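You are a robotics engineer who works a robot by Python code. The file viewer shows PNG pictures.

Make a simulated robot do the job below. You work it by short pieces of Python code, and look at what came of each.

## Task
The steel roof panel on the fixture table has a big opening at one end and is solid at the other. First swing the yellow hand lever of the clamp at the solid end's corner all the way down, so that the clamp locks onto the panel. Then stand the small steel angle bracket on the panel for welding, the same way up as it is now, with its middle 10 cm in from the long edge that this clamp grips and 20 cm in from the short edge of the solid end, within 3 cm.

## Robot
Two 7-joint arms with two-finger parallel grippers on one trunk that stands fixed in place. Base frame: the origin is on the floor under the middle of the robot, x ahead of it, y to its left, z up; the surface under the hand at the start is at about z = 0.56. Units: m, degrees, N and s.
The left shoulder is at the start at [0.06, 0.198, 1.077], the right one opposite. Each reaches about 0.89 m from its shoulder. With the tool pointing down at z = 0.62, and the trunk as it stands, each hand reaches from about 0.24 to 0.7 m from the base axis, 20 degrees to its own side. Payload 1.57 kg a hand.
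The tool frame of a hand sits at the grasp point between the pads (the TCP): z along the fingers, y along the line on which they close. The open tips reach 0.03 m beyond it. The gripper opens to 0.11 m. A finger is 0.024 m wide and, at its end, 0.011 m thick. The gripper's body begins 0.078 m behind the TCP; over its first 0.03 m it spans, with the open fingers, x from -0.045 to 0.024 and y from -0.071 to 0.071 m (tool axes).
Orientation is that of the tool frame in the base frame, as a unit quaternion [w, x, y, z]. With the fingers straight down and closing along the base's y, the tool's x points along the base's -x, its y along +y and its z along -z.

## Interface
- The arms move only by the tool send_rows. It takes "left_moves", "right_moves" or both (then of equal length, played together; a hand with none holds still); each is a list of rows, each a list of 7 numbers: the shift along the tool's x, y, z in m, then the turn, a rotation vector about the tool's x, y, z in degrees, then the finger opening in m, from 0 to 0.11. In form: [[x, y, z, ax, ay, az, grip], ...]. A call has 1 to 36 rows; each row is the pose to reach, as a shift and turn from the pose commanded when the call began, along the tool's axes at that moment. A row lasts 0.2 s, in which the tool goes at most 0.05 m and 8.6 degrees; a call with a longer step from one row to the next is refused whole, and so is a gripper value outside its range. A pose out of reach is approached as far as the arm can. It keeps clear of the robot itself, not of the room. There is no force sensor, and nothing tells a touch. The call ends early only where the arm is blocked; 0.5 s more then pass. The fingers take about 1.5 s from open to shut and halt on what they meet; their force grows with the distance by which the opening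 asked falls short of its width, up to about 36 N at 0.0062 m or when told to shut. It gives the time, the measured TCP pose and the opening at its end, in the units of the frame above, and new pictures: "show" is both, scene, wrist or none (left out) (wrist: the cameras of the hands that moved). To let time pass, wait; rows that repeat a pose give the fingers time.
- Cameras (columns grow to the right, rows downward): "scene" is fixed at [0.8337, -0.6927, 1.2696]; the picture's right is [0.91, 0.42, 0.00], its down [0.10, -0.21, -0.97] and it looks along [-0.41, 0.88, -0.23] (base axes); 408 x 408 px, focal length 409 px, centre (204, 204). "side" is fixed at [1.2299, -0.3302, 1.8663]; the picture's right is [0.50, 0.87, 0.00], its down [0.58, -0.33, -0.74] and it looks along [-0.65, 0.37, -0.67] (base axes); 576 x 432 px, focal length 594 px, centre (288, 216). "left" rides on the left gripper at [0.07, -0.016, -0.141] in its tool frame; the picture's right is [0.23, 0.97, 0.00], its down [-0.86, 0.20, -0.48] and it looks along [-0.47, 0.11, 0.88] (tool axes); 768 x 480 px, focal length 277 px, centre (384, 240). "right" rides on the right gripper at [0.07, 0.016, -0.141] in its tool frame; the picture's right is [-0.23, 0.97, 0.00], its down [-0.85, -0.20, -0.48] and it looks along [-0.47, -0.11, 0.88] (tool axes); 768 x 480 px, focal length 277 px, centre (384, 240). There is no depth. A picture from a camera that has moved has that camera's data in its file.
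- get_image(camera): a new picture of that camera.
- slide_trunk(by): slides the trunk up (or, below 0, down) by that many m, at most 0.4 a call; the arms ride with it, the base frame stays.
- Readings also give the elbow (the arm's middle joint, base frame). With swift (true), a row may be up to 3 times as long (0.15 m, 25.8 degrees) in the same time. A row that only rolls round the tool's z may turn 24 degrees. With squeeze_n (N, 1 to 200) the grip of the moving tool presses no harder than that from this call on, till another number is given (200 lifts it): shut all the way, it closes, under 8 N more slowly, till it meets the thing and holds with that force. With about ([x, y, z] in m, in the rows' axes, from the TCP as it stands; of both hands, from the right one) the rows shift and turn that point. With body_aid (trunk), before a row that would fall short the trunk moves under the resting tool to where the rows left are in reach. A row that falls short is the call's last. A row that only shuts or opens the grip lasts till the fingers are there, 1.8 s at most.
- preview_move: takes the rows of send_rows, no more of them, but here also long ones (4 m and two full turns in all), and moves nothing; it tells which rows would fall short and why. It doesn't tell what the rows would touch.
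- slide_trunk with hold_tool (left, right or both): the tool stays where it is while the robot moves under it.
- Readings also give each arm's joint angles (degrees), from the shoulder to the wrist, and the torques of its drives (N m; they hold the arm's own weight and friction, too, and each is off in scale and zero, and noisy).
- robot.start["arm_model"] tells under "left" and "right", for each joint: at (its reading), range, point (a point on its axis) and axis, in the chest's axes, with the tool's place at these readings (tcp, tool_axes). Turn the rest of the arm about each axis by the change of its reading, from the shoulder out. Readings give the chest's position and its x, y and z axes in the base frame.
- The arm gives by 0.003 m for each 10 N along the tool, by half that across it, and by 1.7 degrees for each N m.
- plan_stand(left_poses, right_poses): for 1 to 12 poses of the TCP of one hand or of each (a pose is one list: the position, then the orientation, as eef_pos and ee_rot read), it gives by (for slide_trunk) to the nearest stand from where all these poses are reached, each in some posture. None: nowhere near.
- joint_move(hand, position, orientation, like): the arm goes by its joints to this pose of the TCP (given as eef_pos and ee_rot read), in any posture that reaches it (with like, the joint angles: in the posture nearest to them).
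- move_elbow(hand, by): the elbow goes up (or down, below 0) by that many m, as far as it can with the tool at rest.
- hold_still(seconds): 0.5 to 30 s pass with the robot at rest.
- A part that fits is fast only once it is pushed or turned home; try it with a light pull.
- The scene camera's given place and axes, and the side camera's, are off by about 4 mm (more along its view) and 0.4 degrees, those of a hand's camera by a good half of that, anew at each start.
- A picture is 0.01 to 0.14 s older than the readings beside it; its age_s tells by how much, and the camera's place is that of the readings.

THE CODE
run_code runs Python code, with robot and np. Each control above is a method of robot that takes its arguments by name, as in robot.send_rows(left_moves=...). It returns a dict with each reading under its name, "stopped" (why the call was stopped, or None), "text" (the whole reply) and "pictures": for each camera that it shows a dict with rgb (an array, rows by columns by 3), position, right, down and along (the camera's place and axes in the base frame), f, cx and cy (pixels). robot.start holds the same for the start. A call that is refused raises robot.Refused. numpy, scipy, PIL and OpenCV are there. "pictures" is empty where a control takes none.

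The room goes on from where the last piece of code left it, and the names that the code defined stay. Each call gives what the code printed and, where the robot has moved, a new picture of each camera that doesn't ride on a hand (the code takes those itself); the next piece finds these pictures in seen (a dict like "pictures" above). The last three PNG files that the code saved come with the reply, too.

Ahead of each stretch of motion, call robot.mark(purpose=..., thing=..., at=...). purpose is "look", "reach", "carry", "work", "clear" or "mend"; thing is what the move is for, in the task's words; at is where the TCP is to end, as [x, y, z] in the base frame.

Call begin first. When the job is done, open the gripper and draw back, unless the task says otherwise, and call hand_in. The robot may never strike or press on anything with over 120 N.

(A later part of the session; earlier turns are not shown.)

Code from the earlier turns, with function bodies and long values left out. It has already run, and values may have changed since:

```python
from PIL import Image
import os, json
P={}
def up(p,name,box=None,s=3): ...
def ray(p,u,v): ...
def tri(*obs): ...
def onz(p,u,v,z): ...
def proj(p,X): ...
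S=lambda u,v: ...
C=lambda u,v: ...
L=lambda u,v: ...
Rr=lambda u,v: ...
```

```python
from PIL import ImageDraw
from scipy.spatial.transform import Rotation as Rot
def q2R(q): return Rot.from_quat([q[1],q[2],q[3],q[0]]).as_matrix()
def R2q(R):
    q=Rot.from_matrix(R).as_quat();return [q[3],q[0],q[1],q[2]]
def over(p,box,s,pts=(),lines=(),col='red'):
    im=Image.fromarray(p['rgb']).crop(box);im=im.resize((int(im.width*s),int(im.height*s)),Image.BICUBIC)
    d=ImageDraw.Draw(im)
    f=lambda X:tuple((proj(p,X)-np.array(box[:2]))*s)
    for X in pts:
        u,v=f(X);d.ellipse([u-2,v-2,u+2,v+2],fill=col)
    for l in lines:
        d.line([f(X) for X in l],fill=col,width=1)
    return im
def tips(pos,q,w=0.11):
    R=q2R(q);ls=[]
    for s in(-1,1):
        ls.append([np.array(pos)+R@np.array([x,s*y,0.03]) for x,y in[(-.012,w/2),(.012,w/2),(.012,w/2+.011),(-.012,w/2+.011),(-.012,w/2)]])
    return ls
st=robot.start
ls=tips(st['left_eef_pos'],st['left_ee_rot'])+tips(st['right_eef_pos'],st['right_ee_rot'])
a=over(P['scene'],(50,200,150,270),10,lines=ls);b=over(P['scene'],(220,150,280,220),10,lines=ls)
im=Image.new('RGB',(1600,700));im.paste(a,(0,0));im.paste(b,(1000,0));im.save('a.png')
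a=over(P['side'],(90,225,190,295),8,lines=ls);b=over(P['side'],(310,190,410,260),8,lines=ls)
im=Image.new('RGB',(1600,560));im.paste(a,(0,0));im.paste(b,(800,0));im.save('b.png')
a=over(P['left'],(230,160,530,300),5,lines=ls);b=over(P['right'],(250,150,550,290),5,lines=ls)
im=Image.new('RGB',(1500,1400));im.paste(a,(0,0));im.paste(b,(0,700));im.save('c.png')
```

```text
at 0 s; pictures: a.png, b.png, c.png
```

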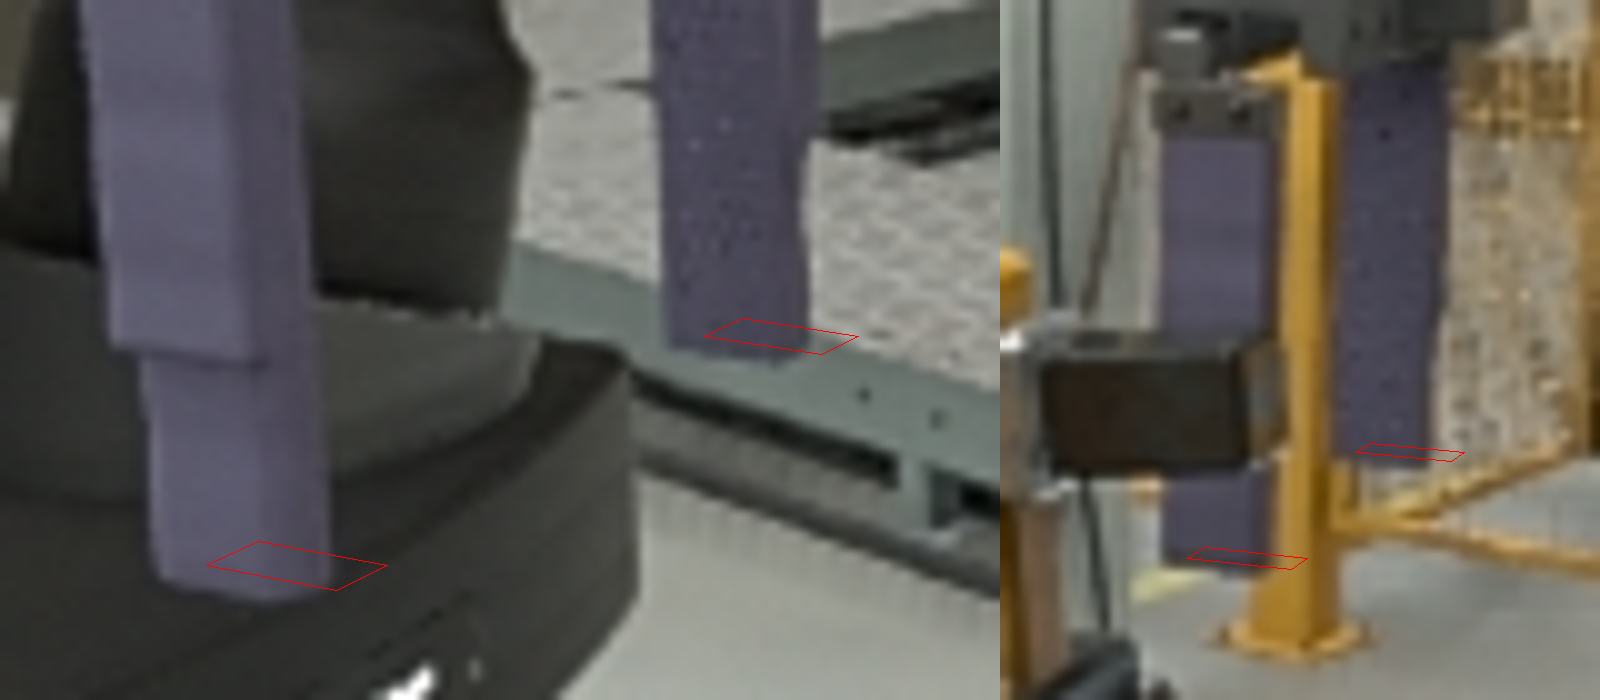

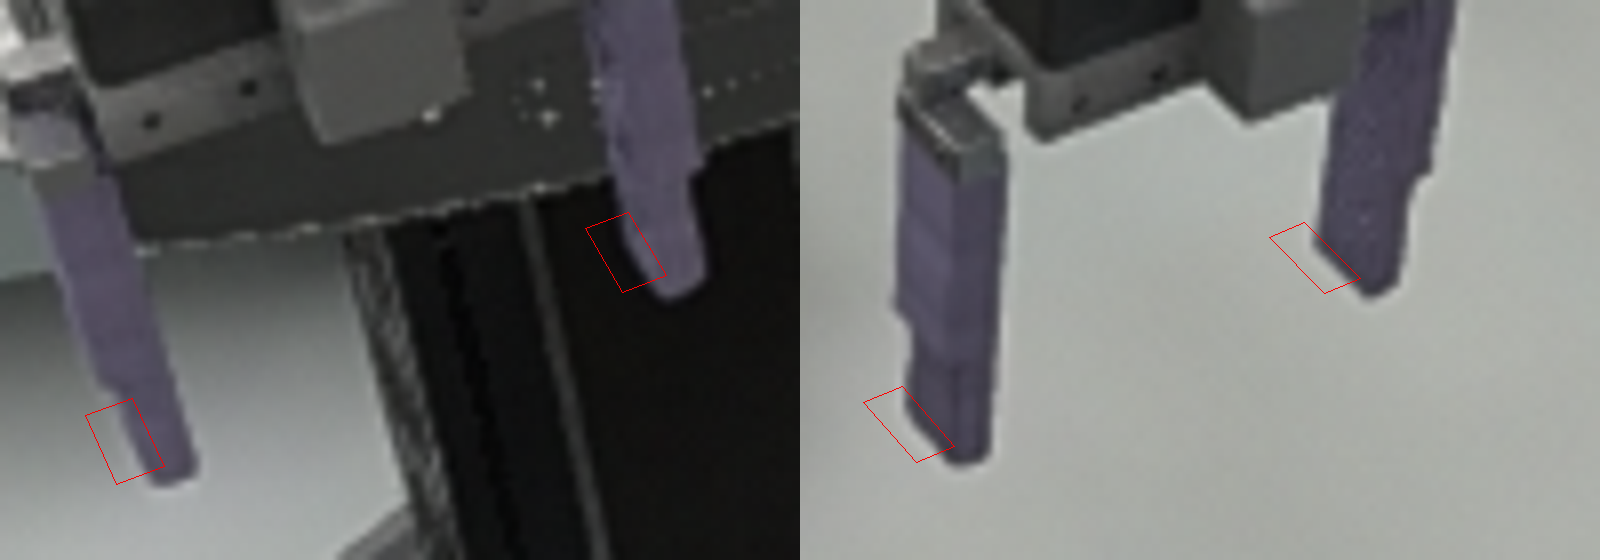

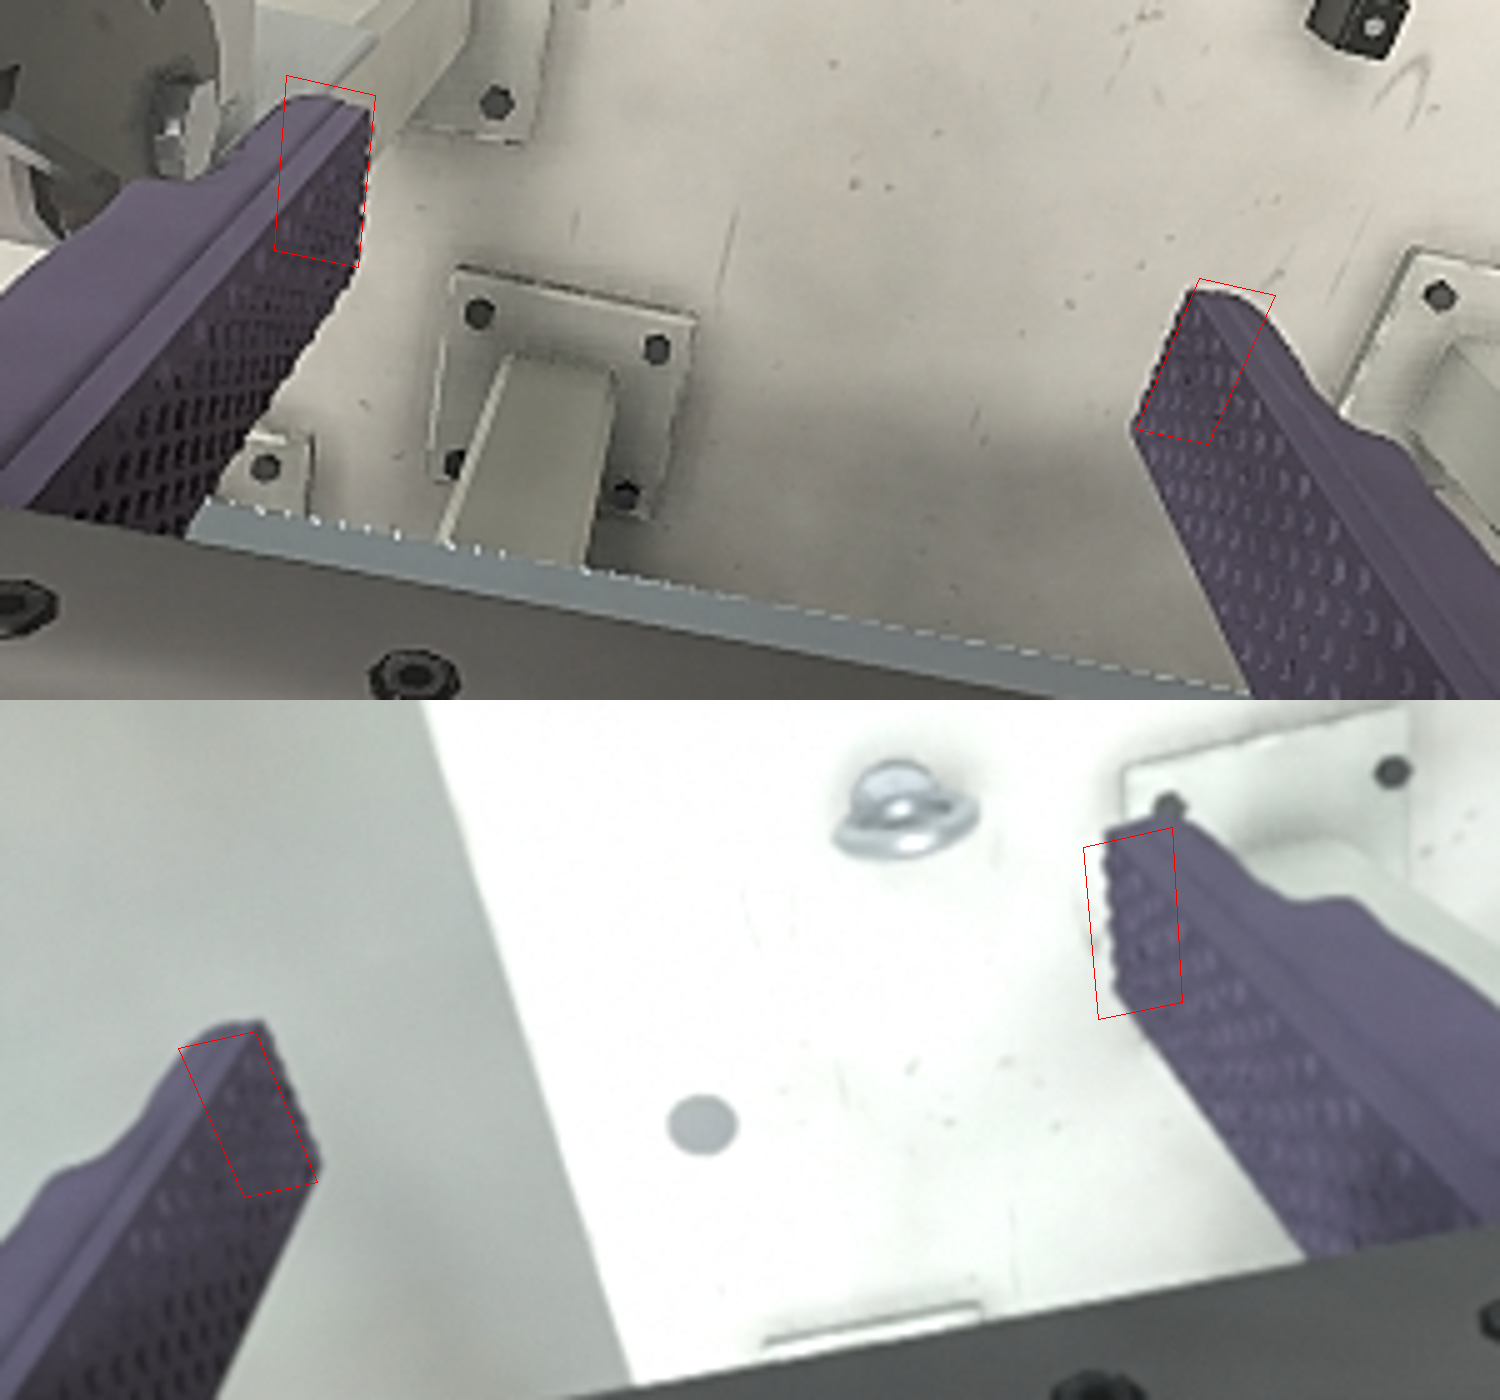

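```python
from scipy.optimize import least_squares
def tipc(h,s,inner=False):
    return np.array(st[h+'_eef_pos'])+q2R(st[h+'_ee_rot'])@np.array([0,s*(0.055 if inner else 0.0605),0.03])
known=[]
for c,h,s,sh,k in [('scene','right',-1,(-55,13),10),('scene','right',1,(-42,10),10),('scene','left',-1,(-30,8),10),('scene','left',1,(-28,8),10),
   ('side','right',-1,(37,5),8),('side','right',1,(42,6),8),('side','left',-1,(40,5),8),('side','left',1,(43,5),8)]:
    X=tipc(h,s);known.append((c,X,proj(P[c],X)+np.array(sh)/k,0.5))
for c,s,sh in [('left',-1,(-3,8)),('left',1,(-7,5)),('right',-1,(5,-12)),('right',1,(18,-22))]:
    X=tipc(c,s,True);known.append((c,X,proj(P[c],X)+np.array(sh)/5,1.0))
s_=lambda u,v:('side',230+u/7,200+v/7)
c_=lambda u,v:('scene',180+u/7,160+v/7)
l_=lambda u,v:('left',u/2,v/2)
r_=lambda u,v:('right',u/2,v/2)
lb=lambda u,v:('left',410+u/16,45+v/16)
rb=lambda u,v:('right',590+u/16,30+v/16)
cb=lambda u,v:('scene',190+u/20,325+v/20)
F={'levertop':[s_(180,238),c_(195,146)],'gripbot':[s_(228,575),c_(257,548)],'hub':[s_(258,922),c_(312,970)],'armbolt':[s_(320,728),c_(355,705)],
'b1':[s_(468,1112),c_(580,1085)],'b2':[s_(468,1198),c_(575,1228)],'pl1':[s_(412,905),c_(470,866)],'pl2':[s_(620,808),c_(550,787)],
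'brT1':[s_(737,768),cb(312,280),lb(478,212),rb(728,262)],'brT2':[cb(517,375),lb(308,550),rb(590,650)],
'brB1':[cb(305,648),lb(408,245),rb(358,320)],'brB2':[cb(513,745),lb(240,568),rb(225,686)],
'brE1':[cb(555,458),lb(783,508),rb(830,340),s_(868,830)],'brE2':[cb(745,555),lb(610,797),rb(690,695)],
'blk':[l_(1011,329),r_(1450,219)],'pb1':[l_(585,246),r_(967,343),('side',726/2.6,1083/2.6)],'pb2':[l_(677,275),r_(1057,328)],
'pb3':[l_(1035,438),r_(1491,312)],
'corner':[r_(632,170),('side',290/2.6,1036/2.6)]}
cams=['scene','side','left','right']
def corr(p,x):
    q=dict(p);R=Rot.from_rotvec(x[3:]).as_matrix()
    q['position']=p['position']+x[:3]
    for k in('right','down','along'):q[k]=R@p[k]
    return q
def solve(F,known):
    names=list(F)
    X0=[tri(*[(P[c],u,v) for c,u,v in F[n]])[0] for n in names]
    def res(x):
        Q={c:corr(P[c],x[6*i:6*i+6]) for i,c in enumerate(cams)};r=[]
        for i,c in enumerate(cams):
            k=1 if i<2 else .55
            r+=list(x[6*i:6*i+3]/(.004*k))+list(x[6*i+3:6*i+6]/np.radians(.4*k))
        for c,X,uv,s in known:r+=list((proj(Q[c],X)-uv)/s)
        for j,n in enumerate(names):
            for c,u,v in F[n]:r+=list((proj(Q[c],x[24+3*j:27+3*j])-[u,v])/.6)
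        return np.array(r)
    o=least_squares(res,np.r_[np.zeros(24),np.ravel(X0)],loss='soft_l1')
    x=o.x;Q={c:corr(P[c],x[6*i:6*i+6]) for i,c in enumerate(cams)}
    for i,c in enumerate(cams):print(c,x[6*i:6*i+3].round(4),np.degrees(x[6*i+3:6*i+6]).round(2))
    W={}
    for j,n in enumerate(names):
        W[n]=x[24+3*j:27+3*j];print(n,W[n].round(4),[np.linalg.norm(proj(Q[c],W[n])-[u,v]).round(1) for c,u,v in F[n]])
    return Q,W,x[:24]
Q,W,cx=solve(F,known)
```

```text
scene [0.0029 0.0051 0.0009] [ 0.08 -0.15 -0.11]
side [-0.0035 -0.0009 -0.0023] [-0.16  0.16  0.28]
left [-0.0011  0.0004  0.0007] [ 0.04  0.09 -0.1 ]
right [ 0.0024 -0.0012 -0.0011] [-0.22 -0.03 -0.11]
levertop [ 0.5332 -0.0083  1.1354] [np.float64(0.3), np.float64(0.4)]
gripbot [ 0.5525 -0.0088  1.0269] [np.float64(0.2), np.float64(0.2)]
hub [ 0.5749 -0.0161  0.9099] [np.float64(1.1), np.float64(0.8)]
armbolt [0.5766 0.0051 0.9808] [np.float64(0.0), np.float64(0.0)]
b1 [0.6415 0.0148 0.8762] [np.float64(0.0), np.float64(0.0)]
b2 [0.6412 0.0155 0.8319] [np.float64(0.2), np.float64(0.2)]
pl1 [0.6087 0.0151 0.9344] [np.float64(0.6), np.float64(0.6)]
pl2 [0.6093 0.083  0.9328] [np.float64(0.3), np.float64(0.3)]
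brT1 [0.4041 0.2714 0.6173] [np.float64(0.5), np.float64(0.2), np.float64(0.3), np.float64(0.2)]
brT2 [0.4404 0.2622 0.6179] [np.float64(0.1), np.float64(0.3), np.float64(0.3)]
brB1 [0.4028 0.2722 0.5575] [np.float64(0.2), np.float64(0.4), np.float64(0.2)]
brB2 [0.441  0.2615 0.5585] [np.float64(0.2), np.float64(0.2), np.float64(0.2)]
brE1 [0.4189 0.3282 0.5597] [np.float64(0.1), np.float64(0.0), np.float64(0.0), np.float64(0.1)]
brE2 [0.4552 0.3174 0.5606] [np.float64(0.4), np.float64(0.2), np.float64(0.2)]
blk [0.5594 0.4802 0.6015] [np.float64(0.2), np.float64(0.2)]
pb1 [0.5838 0.0026 0.5779] [np.float64(0.3), np.float64(0.4), np.float64(0.2)]
pb2 [0.5908 0.1047 0.5768] [np.float64(0.1), np.float64(0.1)]
pb3 [0.6818 0.5784 0.5825] [np.float64(0.0), np.float64(0.0)]
corner [ 0.3253 -0.3258  0.5534] [np.float64(0.4), np.float64(0.6)]
at 0 s; pictures: none, as the robot has not moved
```

```python
up(P['side'],'a.png',box=(290,210,576,432),s=5)
up(P['scene'],'b.png',box=(270,120,408,330),s=7)
up(P['left'],'c.png',box=(520,260,768,480),s=5)
print('table edge',onz(Q['right'],632/2,170/2,.557),onz(Q['right'],1245/2,2/2,.557),onz(Q['left'],830/2,8/2,.557),onz(Q['left'],1535/2,219/2,.557))
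print('table edge2',onz(Q['right'],752/2,572/2,.557),onz(Q['left'],249/2,2/2,.557),onz(Q['left'],333/2,505/2,.557))
```

```text
table edge [ 0.3257 -0.3241  0.557 ] [0.3271 0.2792 0.557 ] [0.3259 0.2068 0.557 ] [0.3237 1.0112 0.557 ]
table edge2 [ 0.8696 -0.3296  0.557 ] [ 0.4449 -0.3237  0.557 ] [ 1.008  -0.3234  0.557 ]
at 0 s; pictures: a.png, b.png, c.png
```

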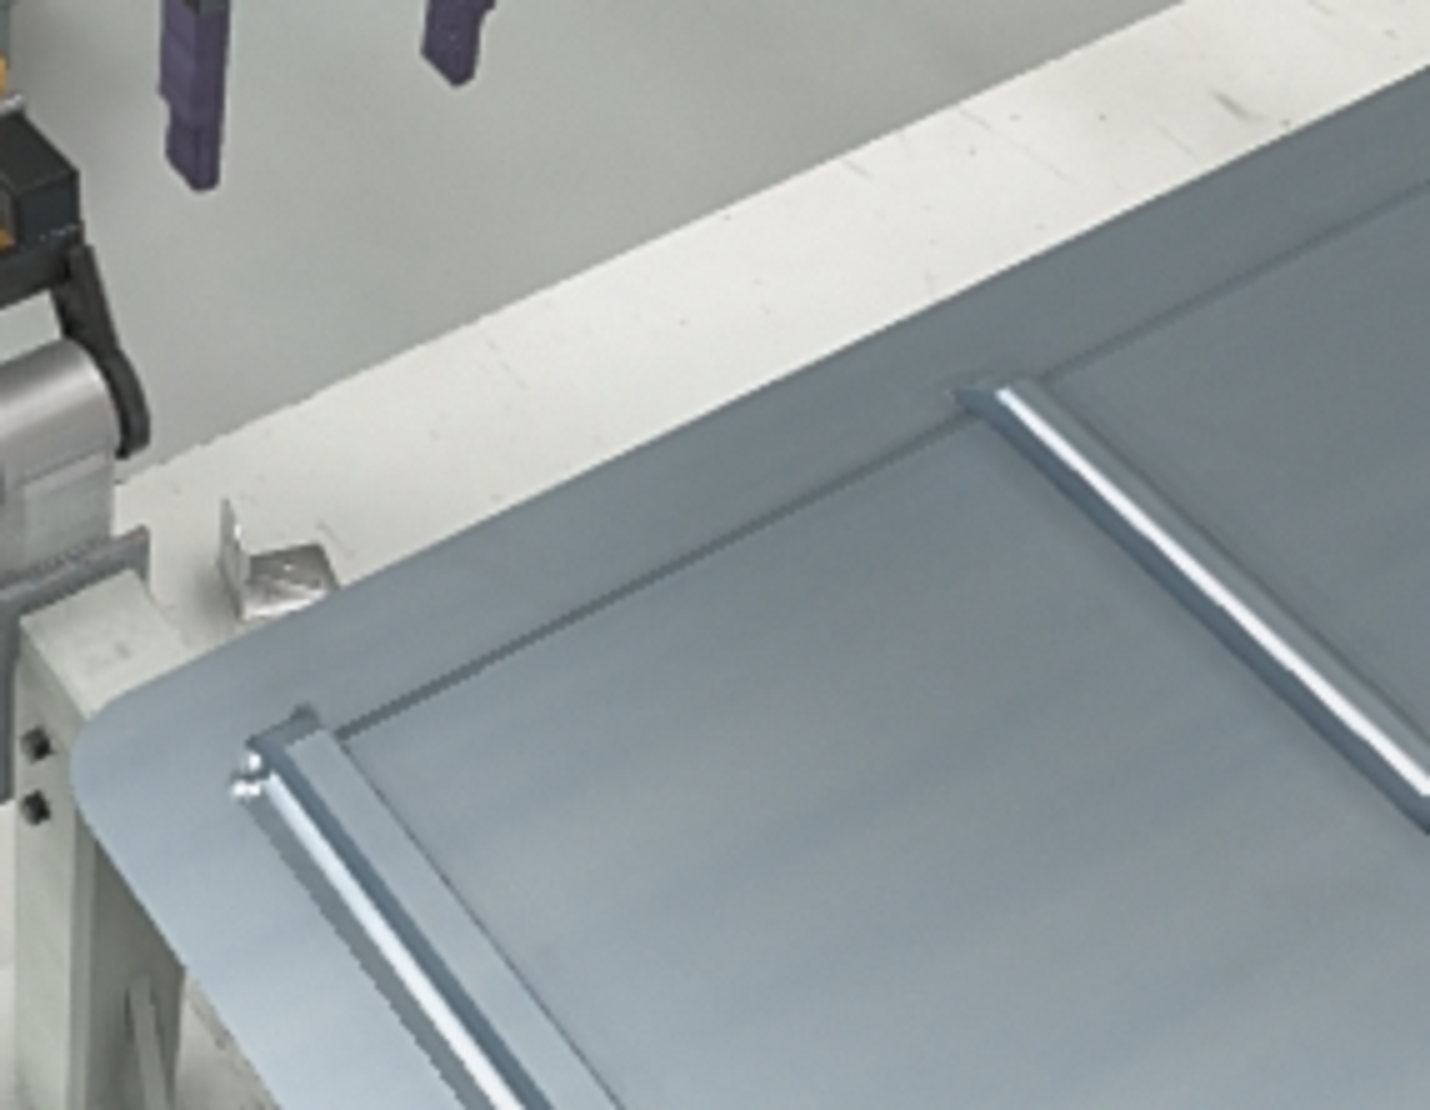

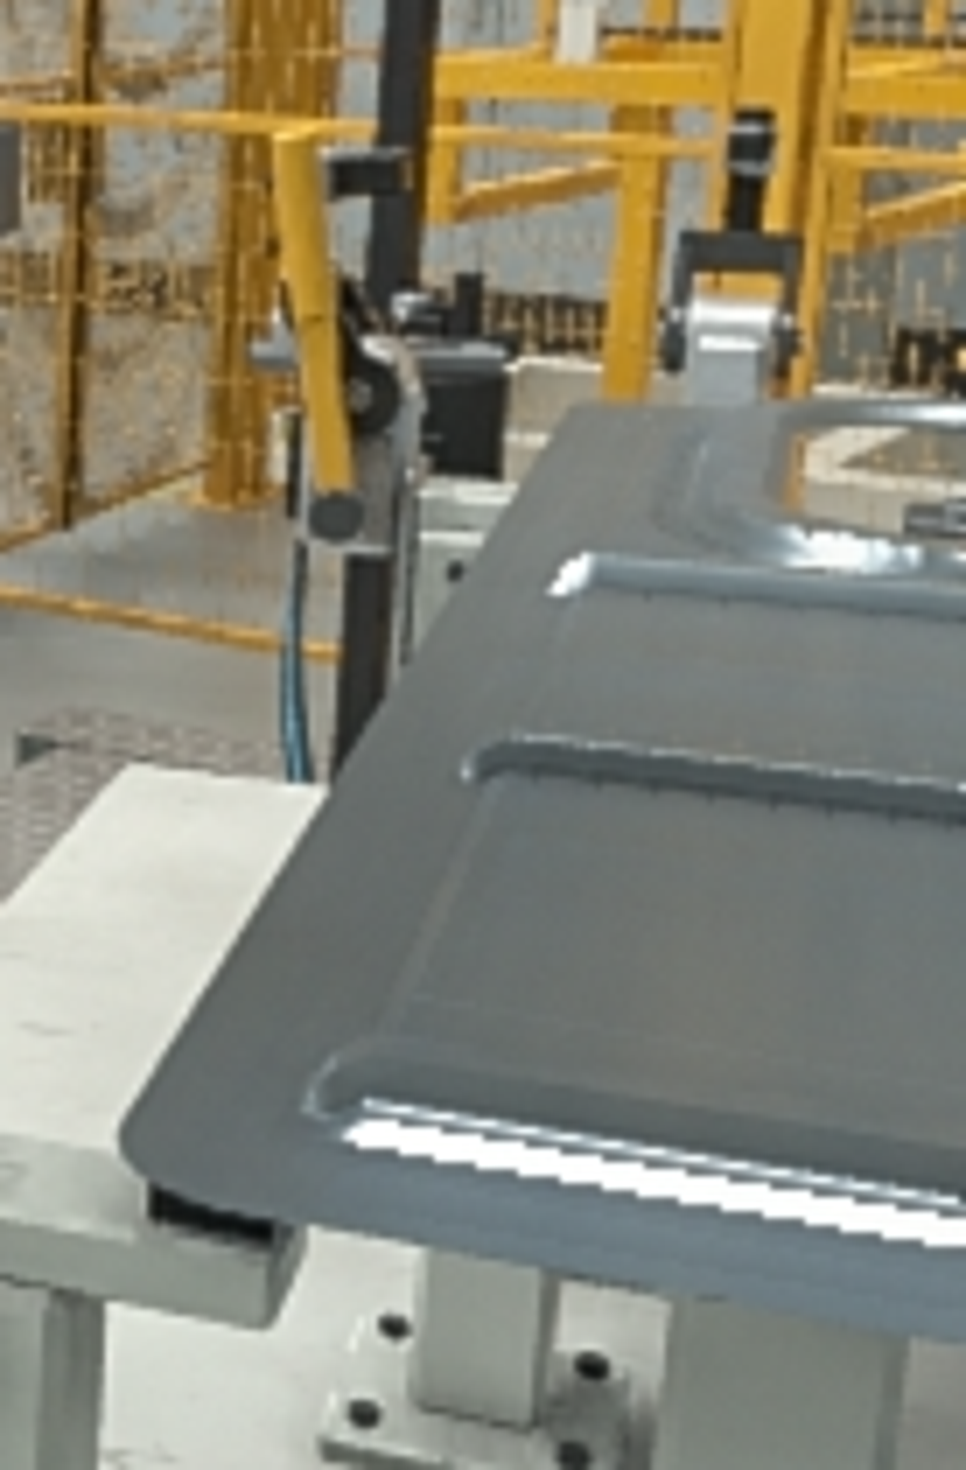

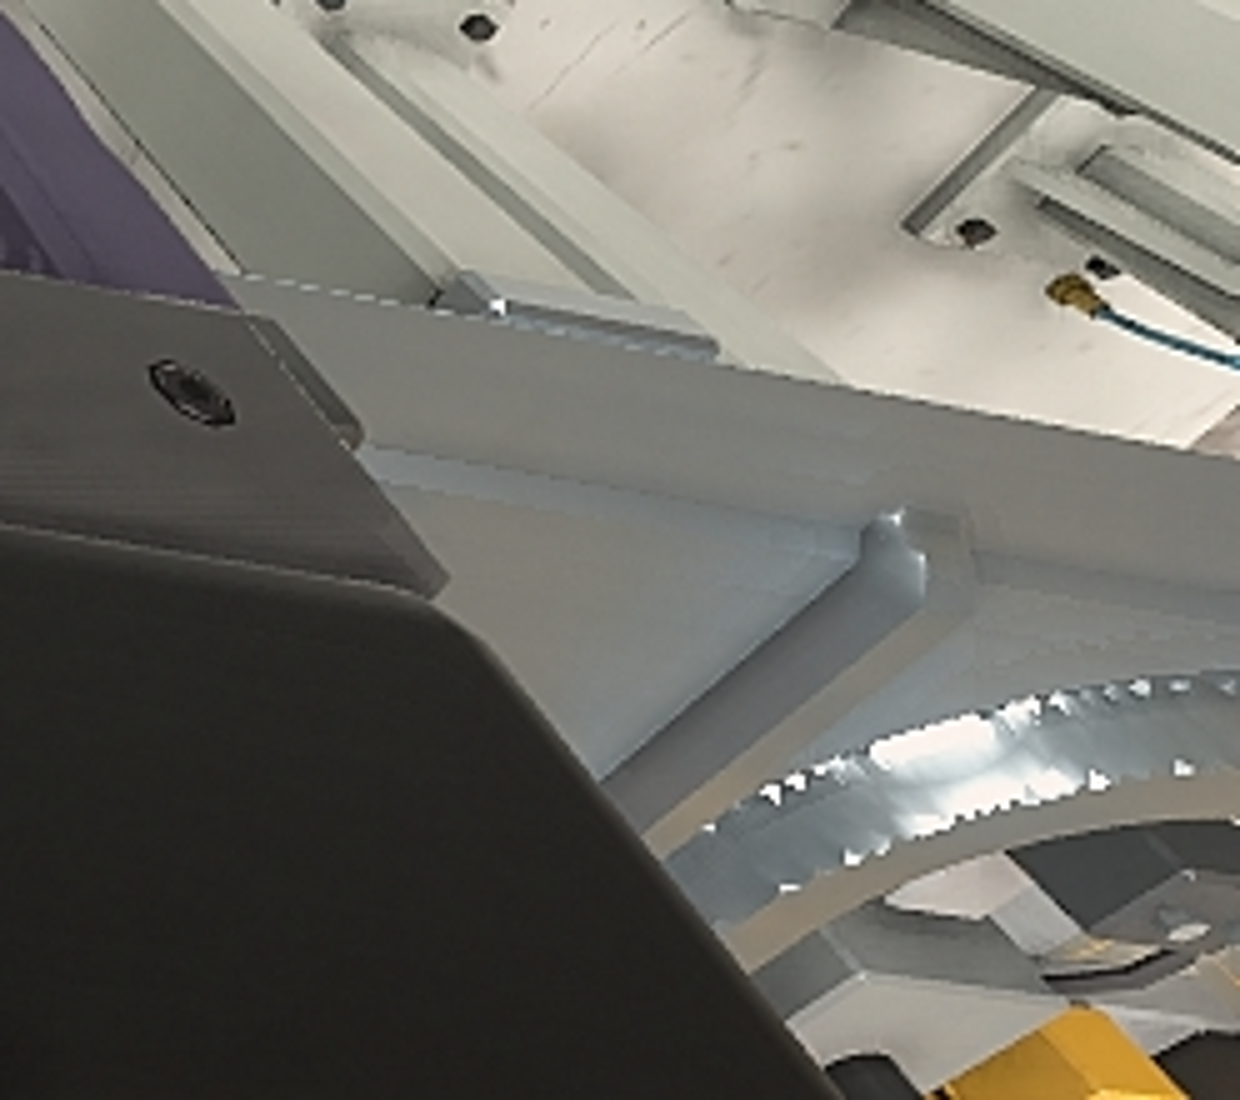

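```python
sa=lambda u,v:(Q['side'],290+u/5,210+v/5)
cc=lambda u,v:(Q['scene'],270+u/7,120+v/7)
lc=lambda u,v:(Q['left'],520+u/5,260+v/5)
ll=lambda u,v:(Q['left'],230+u/5,160+v/5)
for z in(.925,.935,.945):
    print('z',z)
    print(' side long',[onz(*sa(*p),z)[:2] for p in[(130,690),(340,582),(800,366),(1428,66)]])
    print(' scene long',[onz(*cc(*p),z)[:2] for p in[(130,1118),(328,788),(570,412)]])
    print(' left long',[onz(*p,z)[:2] for p in[ll(210,501),ll(700,590),ll(1240,690),lc(250,278),lc(850,387),lc(1235,457)]])
    print(' side short',[onz(*sa(*p),z)[:2] for p in[(95,835),(185,965),(282,1108)]])
    print(' scene short',[onz(*cc(*p),z)[:2] for p in[(190,1196),(420,1243),(670,1292),(960,1342)]])
print(tri(sa(955,393),cc(468,770)),tri(sa(240,790),cc(310,1108)),tri(sa(1003,392),cc(492,745)))
print(tri(cc(575,560),lc(897,517)))
```

```text
z 0.925
 side long [array([0.6675, 0.0415]), array([0.6648, 0.1395]), array([0.6672, 0.3712]), array([0.6687, 0.749 ])]
 scene long [array([0.6714, 0.0898]), array([0.6687, 0.44  ]), array([0.6717, 1.395 ])]
 left long [array([0.698 , 0.0844]), array([0.6972, 0.2131]), array([0.697 , 0.3672]), array([0.6977, 0.5106]), array([0.6966, 0.7147]), array([0.6959, 0.8578])]
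 side short [array([ 0.7151, -0.0026]), array([ 0.7756, -0.0021]), array([ 0.8369, -0.0022])]
 scene short [array([0.6984, 0.0455]), array([0.7597, 0.0429]), array([0.8217, 0.0416]), array([0.8885, 0.0439])]
z 0.935
 side long [array([0.6734, 0.0375]), array([0.6708, 0.1345]), array([0.6732, 0.3637]), array([0.6746, 0.7375])]
 scene long [array([0.6762, 0.0673]), array([0.6736, 0.4073]), array([0.6765, 1.3347])]
 left long [array([0.6906, 0.0876]), array([0.6899, 0.212 ]), array([0.6897, 0.361 ]), array([0.6904, 0.4996]), array([0.6894, 0.6969]), array([0.6887, 0.8353])]
 side short [array([ 0.7206, -0.0061]), array([ 0.7804, -0.0056]), array([ 0.8411, -0.0057])]
 scene short [array([0.7024, 0.0243]), array([0.7619, 0.0218]), array([0.8221, 0.0205]), array([0.887 , 0.0227])]
z 0.945
 side long [array([0.6794, 0.0335]), array([0.6768, 0.1295]), array([0.6791, 0.3562]), array([0.6806, 0.726 ])]
 scene long [array([0.681 , 0.0448]), array([0.6784, 0.3747]), array([0.6812, 1.2744])]
 left long [array([0.6833, 0.0908]), array([0.6826, 0.211 ]), array([0.6824, 0.3549]), array([0.6831, 0.4887]), array([0.6821, 0.6792]), array([0.6814, 0.8128])]
 side short [array([ 0.726 , -0.0096]), array([ 0.7852, -0.0091]), array([ 0.8452, -0.0092])]
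 scene short [array([0.7064, 0.0031]), array([7.642e-01, 7.000e-04]), array([ 8.226e-01, -7.000e-04]), array([0.8855, 0.0015])]
(array([0.7259, 0.395 , 0.9527]), [0.0001, 0.0001]) (array([0.7341, 0.0433, 0.9543]), [0.006, 0.006]) (array([0.7347, 0.4093, 0.958 ]), [0.0027, 0.0027])
(array([0.728 , 0.7301, 0.9562]), [0.0091, 0.0091])
at 0 s; pictures: none, as the robot has not moved
```

```python
from scipy.spatial.transform import Slerp
piv=np.array([0.5745,-0.0085,0.910])
th0=np.degrees(np.arctan2(piv[0]-W['levertop'][0],W['levertop'][2]-piv[2]));print(th0,np.degrees(np.arctan2(W['gripbot'][0]-W['levertop'][0],W['levertop'][2]-W['gripbot'][2])))
def lever_pose(th,sg=1,r=0.2,dy=-0.010):
    t=np.radians(th);e=np.array([-np.sin(t),0,np.cos(t)])
    z=np.array([0,1.,0]);x=sg*e;y=np.cross(z,x)
    return piv+r*e+dy*z,np.c_[x,y,z]
def rows_from(p0,R0,poses):
    return [[*map(float,R0.T@(p-p0)),*map(float,np.degrees(Rot.from_matrix(R0.T@R).as_rotvec())),float(g)] for p,R,g in poses]
cur={h:(np.array(st[h+'_eef_pos']),q2R(st[h+'_ee_rot'])) for h in('left','right')}
for sg in(1,-1):
    poses=[(*lever_pose(th0,sg,dy=-0.07),.07),(*lever_pose(th0,sg),.07)]+[(*lever_pose(t,sg),.026) for t in range(25,171,15)]
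    r=robot.preview_move(right_moves=rows_from(*cur['right'],poses))
    print(sg,r['text']);print({k:v for k,v in r.items() if k not in('text','pictures')})
```

```text
10.376917693628906 10.093829251226333
1 right hand would fall short: row 1, 2 (row 1: joint 6 at its end (1 is at the shoulder); short by 0.142 m and 102.0 degrees; another posture of the arm reaches the last pose; with body_aid the robot looks for a place from which the rows are in reach)
{'stopped': None, 'right hand would fall short': 'row 1, 2 (row 1: joint 6 at its end (1 is at the shoulder); short by 0.142 m and 102.0 degrees; another posture of the arm reaches the last pose; with body_aid the robot looks for a place from which the rows are in reach)'}
-1 right hand would fall short: row 8, 9, 10, 11, 12 (row 8: joint 4 at its end (1 is at the shoulder); short by 0.046 m and 312.0 degrees; another posture of the arm reaches the last pose; with body_aid the robot looks for a place from which the rows are in reach)
{'stopped': None, 'right hand would fall short': 'row 8, 9, 10, 11, 12 (row 8: joint 4 at its end (1 is at the shoulder); short by 0.046 m and 312.0 degrees; another posture of the arm reaches the last pose; with body_aid the robot looks for a place from which the rows are in reach)'}
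at 0 s; pictures: scene, side
```

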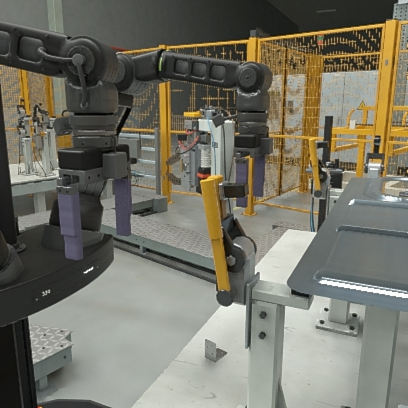

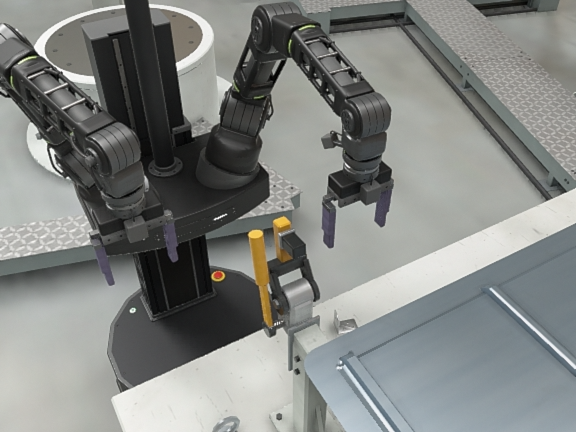

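```python
AM=st['arm_model']
def fk(h,q,cz=1.0772,full=False):
    m=AM[h];R=np.eye(3);t=np.zeros(3);pts=[];axs=[]
    for i in range(7):
        a=np.array(m['axis'][i]);a/=np.linalg.norm(a);p=np.array(m['point'][i])
        pts.append(R@p+t);axs.append(R@a)
        Ri=Rot.from_rotvec(a*np.radians(q[i]-m['at'][i])).as_matrix()
        t=R@(p-Ri@p)+t;R=R@Ri
    c=np.array([0.0024,0,cz])
    p=R@np.array(m['tcp'])+t+c;Rt=R@np.array(m['tool_axes']).T
    return (p,Rt,np.array(pts)+c,np.array(axs)) if full else (p,Rt)
def jac(h,q,cz):
    p,R,pts,ax=fk(h,q,cz,True)
    return p,R,np.vstack([np.cross(ax,p-pts).T,ax.T]),pts
def ik(h,p,R,q0,cz=1.0772,it=60,mid=0.15):
    q=np.array(q0,float);rg=np.array(AM[h]['range']);c=rg.mean(1);w=(rg[:,1]-rg[:,0])/2
    for k in range(it):
        pp,RR,J,_=jac(h,q,cz)
        e=np.r_[p-pp,Rot.from_matrix(R@RR.T).as_rotvec()*.3];J=J.copy();J[3:]*=.3
        Ji=J.T@np.linalg.inv(J@J.T+1e-4*np.eye(6))
        g=-((q-c)/w)**7*(mid if k<it-10 else 0)
        dq=Ji@e+(np.eye(7)-np.linalg.pinv(J)@J)@g
        dq*=min(1,.25/ (np.abs(dq).max()+1e-9))
        q=np.clip(q+np.degrees(dq),rg[:,0],rg[:,1])
    pp,RR,J,pts=jac(h,q,cz)
    return q,np.linalg.norm(p-pp),np.degrees(np.linalg.norm(Rot.from_matrix(R@RR.T).as_rotvec())),pts
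def interp(a,b,n):
    s=Slerp([0,1],Rot.from_matrix([a[1],b[1]]))
    return [(a[0]+(b[0]-a[0])*k/n,s(k/n).as_matrix()) for k in range(1,n+1)]
np.set_printoptions(suppress=True,linewidth=200)
for cz in(1.0772,0.98,0.88):
    q=np.array(AM['right']['at'])
    for p,R in interp(cur['right'],lever_pose(th0,-1),8):q,e,er,pts=ik('right',p,R,q,cz,it=25)
    print('cz',cz)
    for t in range(10,171,20):
        q,e,er,pts=ik('right',*lever_pose(t,-1),q,cz)
        p,R,J,_=jac('right',q,cz);tt=np.radians(t);Ft=np.array([-np.cos(tt),0,-np.sin(tt)])*30
        print(t,q.round(0),round(e,3),round(er,1),'elbow',pts[3].round(2),'tau30',(J[:3].T@Ft).round(1))
```

```text
cz 1.0772
10 [  43.   46.   51.   96.   42.   61. -125.] 0.0 0.0 elbow [ 0.25 -0.4   1.22] tau30 [-4.4  1.8  1.  11.8 -3.7  5.9  0. ]
30 [  65.   63.   78.  112.   13.   46. -129.] 0.0 0.0 elbow [ 0.21 -0.47  1.12] tau30 [-2.3  0.6 -5.9 12.2 -3.4  5.6  0. ]
50 [  77.   86.   85.  124.  -22.   44. -128.] 0.0 0.0 elbow [ 0.17 -0.48  1.  ] tau30 [ -0.2  -1.8 -10.3   6.6  -3.1   5.8   0. ]
70 [  86.   99.   81.  128.  -39.   49. -143.] 0.0 0.0 elbow [ 0.12 -0.46  0.92] tau30 [  1.8  -4.2 -10.2  -1.5  -4.4   4.3   0. ]
90 [  92.  110.   74.  125.  -49.   56. -167.] 0.0 0.0 elbow [ 0.08 -0.43  0.87] tau30 [ 3.2 -5.7 -7.  -8.7 -5.9  1.6  0. ]
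110 [  98.  118.   73.  116.  -62.   69. -172.] 0.045 19.8 elbow [ 0.06 -0.4   0.84] tau30 [  3.6  -4.8  -2.6 -11.   -6.6  -1.3   0. ]
130 [  99.  118.   75.  105.  -67.   72. -172.] 0.101 47.4 elbow [ 0.06 -0.4   0.84] tau30 [ 2.1 -2.1  0.5 -9.4 -5.3 -4.3  0. ]
150 [  93.  118.   82.   94.  -68.   71. -172.] 0.156 71.0 elbow [ 0.08 -0.4   0.84] tau30 [-0.5 -0.2  2.7 -6.1 -3.1 -6.   0. ]
170 [  78.  118.   99.   81.  -68.   72. -172.] 0.21 85.8 elbow [ 0.15 -0.4   0.86] tau30 [-2.6 -1.   3.6 -3.4 -1.4 -6.5 -0. ]
cz 0.98
10 [  39.   35.   51.   92.   48.   66. -116.] 0.0 0.0 elbow [ 0.23 -0.38  1.17] tau30 [-5.4 -0.1  3.8 10.2 -3.   6.5  0. ]
30 [  63.   46.   81.  109.   31.   52. -130.] 0.0 0.0 elbow [ 0.19 -0.44  1.11] tau30 [-3.2 -0.2 -1.8 13.  -3.7  5.6  0. ]
50 [  74.   72.   95.  123.   -6.   42. -126.] 0.0 0.0 elbow [ 0.18 -0.49  0.98] tau30 [-0.8 -1.8 -8.1 10.4 -2.9  5.9  0. ]
70 [  80.   92.   94.  131.  -33.   45. -132.] 0.0 0.0 elbow [ 0.15 -0.48  0.87] tau30 [  1.4  -3.4 -10.    3.   -3.4   5.5   0. ]
90 [  87.  104.   86.  132.  -45.   51. -153.] 0.0 0.0 elbow [ 0.11 -0.45  0.81] tau30 [ 3.2 -4.9 -8.1 -5.3 -5.1  3.3  0. ]
110 [  91.  118.   82.  125.  -58.   64. -172.] 0.008 4.0 elbow [ 0.09 -0.4   0.75] tau30 [  4.3  -5.   -3.7 -10.7  -6.5   0.6   0. ]
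130 [  92.  118.   82.  116.  -65.   70. -172.] 0.056 31.4 elbow [ 0.09 -0.4   0.75] tau30 [  3.7  -3.1  -0.6 -10.9  -6.3  -2.6   0. ]
150 [  87.  118.   88.  104.  -68.   71. -172.] 0.096 55.4 elbow [ 0.11 -0.4   0.75] tau30 [ 1.9 -1.4  2.  -8.7 -4.6 -5.   0. ]
170 [  74.  118.  101.   91.  -70.   71. -172.] 0.136 73.3 elbow [ 0.17 -0.39  0.76] tau30 [ 0.  -1.5  3.7 -5.9 -2.8 -6.2  0. ]
cz 0.88
10 [  35.   30.   54.   82.   48.   69. -103.] 0.0 0.0 elbow [ 0.22 -0.36  1.1 ] tau30 [-6.4 -2.3  5.8  8.1 -1.5  7.1  0. ]
30 [  62.   33.   84.  101.   40.   59. -123.] 0.0 0.0 elbow [ 0.17 -0.41  1.07] tau30 [-4.1 -1.2  1.5 12.1 -3.4  6.1  0. ]
50 [  72.   56.  103.  117.   12.   45. -126.] 0.0 0.0 elbow [ 0.17 -0.47  0.97] tau30 [-1.5 -2.1 -5.1 12.6 -3.   5.9  0. ]
70 [  75.   80.  107.  128.  -20.   43. -125.] 0.0 0.0 elbow [ 0.17 -0.49  0.85] tau30 [ 1.1 -2.7 -9.4  7.5 -2.8  5.9  0. ]
90 [  79.   97.  102.  133.  -40.   48. -140.] 0.0 0.0 elbow [ 0.16 -0.46  0.75] tau30 [ 3.2 -3.5 -9.3 -0.7 -4.1  4.7  0. ]
110 [  82.  108.   94.  131.  -49.   55. -164.] 0.0 0.0 elbow [ 0.14 -0.44  0.7 ] tau30 [ 4.7 -4.  -6.4 -8.3 -5.7  2.   0. ]
130 [  81.  118.   94.  122.  -62.   68. -172.] 0.02 14.9 elbow [ 0.14 -0.4   0.66] tau30 [  5.1  -3.   -2.2 -11.2  -6.7  -0.7   0. ]
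150 [  77.  118.   98.  111.  -68.   71. -172.] 0.049 38.9 elbow [ 0.16 -0.39  0.66] tau30 [  4.1  -1.7   0.6 -10.5  -5.9  -3.5   0. ]
170 [  65.  118.  108.   97.  -71.   73. -172.] 0.081 58.8 elbow [ 0.21 -0.38  0.67] tau30 [ 2.6 -1.5  2.9 -8.2 -4.4 -5.4  0. ]
at 0 s; pictures: none, as the robot has not moved
```

```python
for cz in(1.0772,0.98,0.90):
    q=np.array([43,46,51,96,42,61,55.])
    print('cz',cz)
    for t in range(10,171,20):
        q,e,er,pts=ik('right',*lever_pose(t,1),q,cz)
        p,R,J,_=jac('right',q,cz);tt=np.radians(t);Ft=np.array([-np.cos(tt),0,-np.sin(tt)])*30
        print(t,q.round(0),round(e,3),round(er,1),'elbow',pts[3].round(2),'tau30',(J[:3].T@Ft).round(1))
R0=cur['right'][1]
mid=(np.array([0.49,-0.14,1.10]),Rot.from_rotvec([np.radians(55),0,0]).as_matrix()@R0)
for m in [mid,(mid[0],mid[1]@Rot.from_rotvec([0,0,np.radians(30)]).as_matrix())]:
    poses=[(*m,.09),(*lever_pose(th0,1,dy=-0.07),.07),(*lever_pose(th0,1),.07)]+[(*lever_pose(t,1),.026) for t in range(25,171,15)]
    print(robot.preview_move(right_moves=rows_from(*cur['right'],poses))['text'])
print(np.degrees(Rot.from_matrix(mid[1].T@lever_pose(th0,1)[1]).as_rotvec()))
```

```text
cz 1.0772
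10 [47. 50. 58. 96. 35. 58. 59.] 0.0 0.0 elbow [ 0.25 -0.41  1.2 ] tau30 [-4.4  1.6  0.5 12.1 -3.2  6.2 -0. ]
30 [ 60.  51.  67. 112.  32.  51.  35.] 0.0 0.0 elbow [ 0.21 -0.45  1.18] tau30 [-2.3  1.3 -4.5 12.5 -4.6  4.2 -0. ]
50 [ 70.  56.  69. 124.  26.  45.  12.] 0.0 0.0 elbow [ 0.18 -0.47  1.15] tau30 [-0.2 -0.5 -8.6  9.  -5.1  1.5 -0. ]
70 [ 74.  64.  64. 128.  16.  42. -11.] 0.0 0.0 elbow [ 0.17 -0.49  1.1 ] tau30 [  1.8  -2.1 -10.9   1.6  -4.8  -1.4  -0. ]
90 [ 75.  73.  56. 125.   7.  42. -34.] 0.0 0.0 elbow [ 0.17 -0.49  1.05] tau30 [  3.2  -3.  -10.4  -6.3  -4.   -4.1  -0. ]
110 [ 73.  82.  49. 115.   2.  45. -57.] 0.0 0.0 elbow [ 0.18 -0.47  1.  ] tau30 [  4.   -3.2  -7.5 -11.3  -2.8  -6.1  -0. ]
130 [ 66.  89.  45. 100.   3.  51. -82.] 0.0 0.0 elbow [ 0.21 -0.45  0.97] tau30 [  4.1  -3.3  -2.9 -12.6  -0.8  -7.2  -0. ]
150 [  55.   95.   42.   80.    9.   59. -105.] 0.0 0.0 elbow [ 0.25 -0.4   0.95] tau30 [  3.5  -4.5   2.1 -11.5   1.6  -7.   -0. ]
170 [  43.  102.   42.   54.   12.   71. -123.] 0.0 0.0 elbow [ 0.29 -0.34  0.93] tau30 [ 2.2 -7.7  6.2 -9.3  3.7 -6.1 -0. ]
cz 0.98
10 [47. 42. 65. 92. 37. 61. 70.] 0.0 0.0 elbow [ 0.23 -0.4   1.14] tau30 [-5.4 -0.2  3.3 11.1 -2.2  6.9 -0. ]
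30 [ 62.  42.  78. 109.  36.  54.  46.] 0.0 0.0 elbow [ 0.19 -0.44  1.13] tau30 [-3.2 -0.1 -1.4 12.9 -4.   5.3 -0. ]
50 [ 73.  48.  83. 123.  31.  47.  23.] 0.0 0.0 elbow [ 0.16 -0.47  1.1 ] tau30 [-0.8 -1.7 -5.9 11.5 -4.9  2.8 -0. ]
70 [ 78.  56.  80. 131.  23.  42.  -0.] 0.0 0.0 elbow [ 0.15 -0.49  1.05] tau30 [ 1.4 -3.1 -9.2  5.8 -4.9 -0.1 -0. ]
90 [ 79.  65.  71. 132.  12.  40. -23.] 0.0 0.0 elbow [ 0.15 -0.5   1.  ] tau30 [  3.2  -3.6 -10.2  -2.6  -4.3  -2.9  -0. ]
110 [ 77.  74.  62. 125.   2.  41. -45.] 0.0 0.0 elbow [ 0.16 -0.49  0.95] tau30 [ 4.4 -3.4 -8.6 -9.5 -3.4 -5.2 -0. ]
130 [ 71.  82.  57. 113.  -1.  45. -68.] 0.0 0.0 elbow [ 0.19 -0.47  0.91] tau30 [  4.8  -3.   -4.8 -12.7  -2.   -6.8  -0. ]
150 [ 62.  88.  54.  96.   1.  52. -91.] 0.0 0.0 elbow [ 0.23 -0.44  0.88] tau30 [  4.3  -3.2   0.1 -12.6   0.1  -7.3  -0. ]
170 [  51.   92.   53.   76.    4.   61. -111.] 0.0 0.0 elbow [ 0.27 -0.4   0.87] tau30 [  3.1  -5.    4.9 -10.8   2.3  -6.8  -0. ]
cz 0.9
10 [44. 38. 69. 84. 36. 63. 81.] 0.0 0.0 elbow [ 0.23 -0.39  1.08] tau30 [-6.2 -1.8  5.1  9.8 -1.   7.2 -0. ]
30 [ 63.  38.  85. 103.  36.  56.  57.] 0.0 0.0 elbow [ 0.18 -0.42  1.08] tau30 [-3.9 -1.   0.7 12.5 -3.3  6.1 -0. ]
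50 [ 76.  43.  95. 119.  33.  49.  34.] 0.0 0.0 elbow [ 0.15 -0.46  1.05] tau30 [-1.3 -2.4 -4.  12.7 -4.6  4.1 -0. ]
70 [ 81.  52.  94. 129.  25.  43.  12.] 0.0 0.0 elbow [ 0.13 -0.48  1.  ] tau30 [ 1.1 -3.7 -8.   8.8 -4.9  1.5 -0. ]
90 [ 82.  61.  86. 134.  14.  40. -11.] 0.0 0.0 elbow [ 0.14 -0.5   0.95] tau30 [ 3.2 -4.1 -9.9  1.1 -4.6 -1.4 -0. ]
110 [ 79.  70.  75. 130.   3.  40. -33.] 0.0 0.0 elbow [ 0.15 -0.5   0.9 ] tau30 [ 4.7 -3.6 -9.4 -7.1 -3.9 -4.  -0. ]
130 [ 74.  78.  68. 120.  -3.  43. -56.] 0.0 0.0 elbow [ 0.18 -0.48  0.85] tau30 [  5.3  -2.8  -6.4 -11.9  -2.8  -6.   -0. ]
150 [ 66.  84.  64. 105.  -4.  48. -79.] 0.0 0.0 elbow [ 0.21 -0.46  0.83] tau30 [  5.1  -2.4  -1.9 -13.1  -1.1  -7.1  -0. ]
170 [  56.   87.   62.   86.   -2.   56. -100.] 0.0 0.0 elbow [ 0.26 -0.42  0.82] tau30 [  3.9  -3.4   3.1 -11.8   1.1  -7.2  -0. ]
every row is in reach
every row is in reach
[-29.28350675  24.25160337  76.91163634]
at 0 s; pictures: scene, side
```

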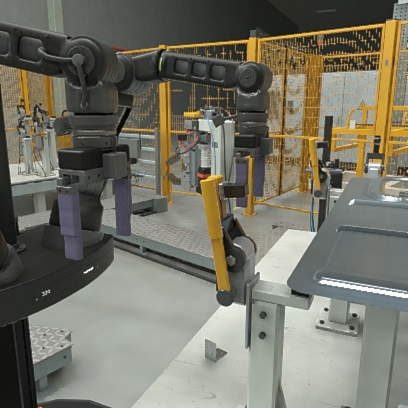

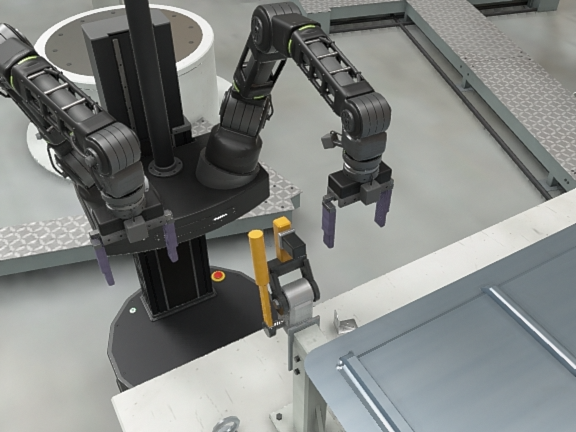

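```python
def state(r):
    return {h:(np.array(r[h+'_eef_pos']),q2R(r[h+'_ee_rot'])) for h in('left','right')}
cmd={h:cur[h] for h in cur}
def steps(p0,R0,poses):
    o=[];a=(p0,R0)
    for p,R,g in poses:
        o.append((np.linalg.norm(p-a[0]),np.degrees(np.linalg.norm(Rot.from_matrix(a[1].T@R).as_rotvec()))));a=(p,R)
    return np.array(o).max(0).round(3)
log=[]
def go(h,poses,show=None,**k):
    kw={h+'_moves':rows_from(*cmd[h],poses)}
    if show:kw['show']=show
    r=robot.send_rows(**kw,**k);log.append(r)
    m=state(r)[h]
    if r['stopped'] is None:cmd[h]=(poses[-1][0],poses[-1][1])
    else:cmd[h]=m
    print('stopped',r['stopped'],'t',r['time_s'],'pos',r[h+'_eef_pos'],'err',(m[0]-poses[-1][0]).round(4),np.degrees(Rot.from_matrix(m[1]@poses[-1][1].T).as_rotvec()).round(1),'grip',r[h+'_gripper_width'])
    print(' q',r[h+'_joint angles'],'tau',r[h+'_joint torques'])
    return r
def wristfix(h,p):
    i=cams.index(h);x=cx[6*i:6*i+6];p0=P[h]
    B0=np.c_[p0['right'],p0['down'],p0['along']];B=np.c_[p['right'],p['down'],p['along']];T=B@B0.T
    return corr(p,np.r_[T@x[:3],T@x[3:]])
def pic(c):
    p=robot.get_image(camera=c)['pictures'][c]
    return wristfix(c,p) if c in('left','right') else corr(p,cx[6*cams.index(c):6*cams.index(c)+6])
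p0,R0=cur['right'];p1,R1=lever_pose(th0,1,dy=-0.068)
N=17;poses=[]
for k in range(1,N+1):
    s=k/N
    a=90*(1-(1-s)**1.35);b=(90-th0)*s**1.35
    R=Rot.from_rotvec([np.radians(a),0,0]).as_matrix()@np.diag([-1.,1,-1])@Rot.from_rotvec([0,0,np.radians(b)]).as_matrix()
    c=np.array([p1[0]-0.005,-0.16,p1[2]])
    poses.append(((1-s)**2*p0+2*s*(1-s)*c+s*s*p1,R,0.11-0.05*s))
print(np.abs(poses[-1][1]-R1).max(),steps(p0,R0,poses))
pv=robot.preview_move(right_moves=rows_from(p0,R0,poses+[(*lever_pose(th0,1),.06)]+[(*lever_pose(t,1),.026) for t in range(25,171,15)]))['text'];print(pv)
if 'every row' in pv and np.abs(poses[-1][1]-R1).max()<.01:
    robot.mark(purpose='reach',thing='yellow hand lever of the clamp',at=list(map(float,lever_pose(th0,1)[0])))
    r=go('right',poses)
    R1p=pic('right');up(R1p,'a.png',s=2)
```

```text
2.498001805406602e-16 [0.012 7.548]
every row is in reach
stopped None t 4.5 pos [0.5368, -0.0763, 1.1081] err [-0.0017  0.0002  0.0014] [ 0.4 -0.  -0. ] grip 0.06
 q [36.0, 36.1, 31.5, 94.4, 53.2, 76.6, 47.5] tau [-6.66, -16.88, 6.58, -7.35, 1.11, 0.85, 0.03]
at 4 s; pictures: scene, side, a.png
```

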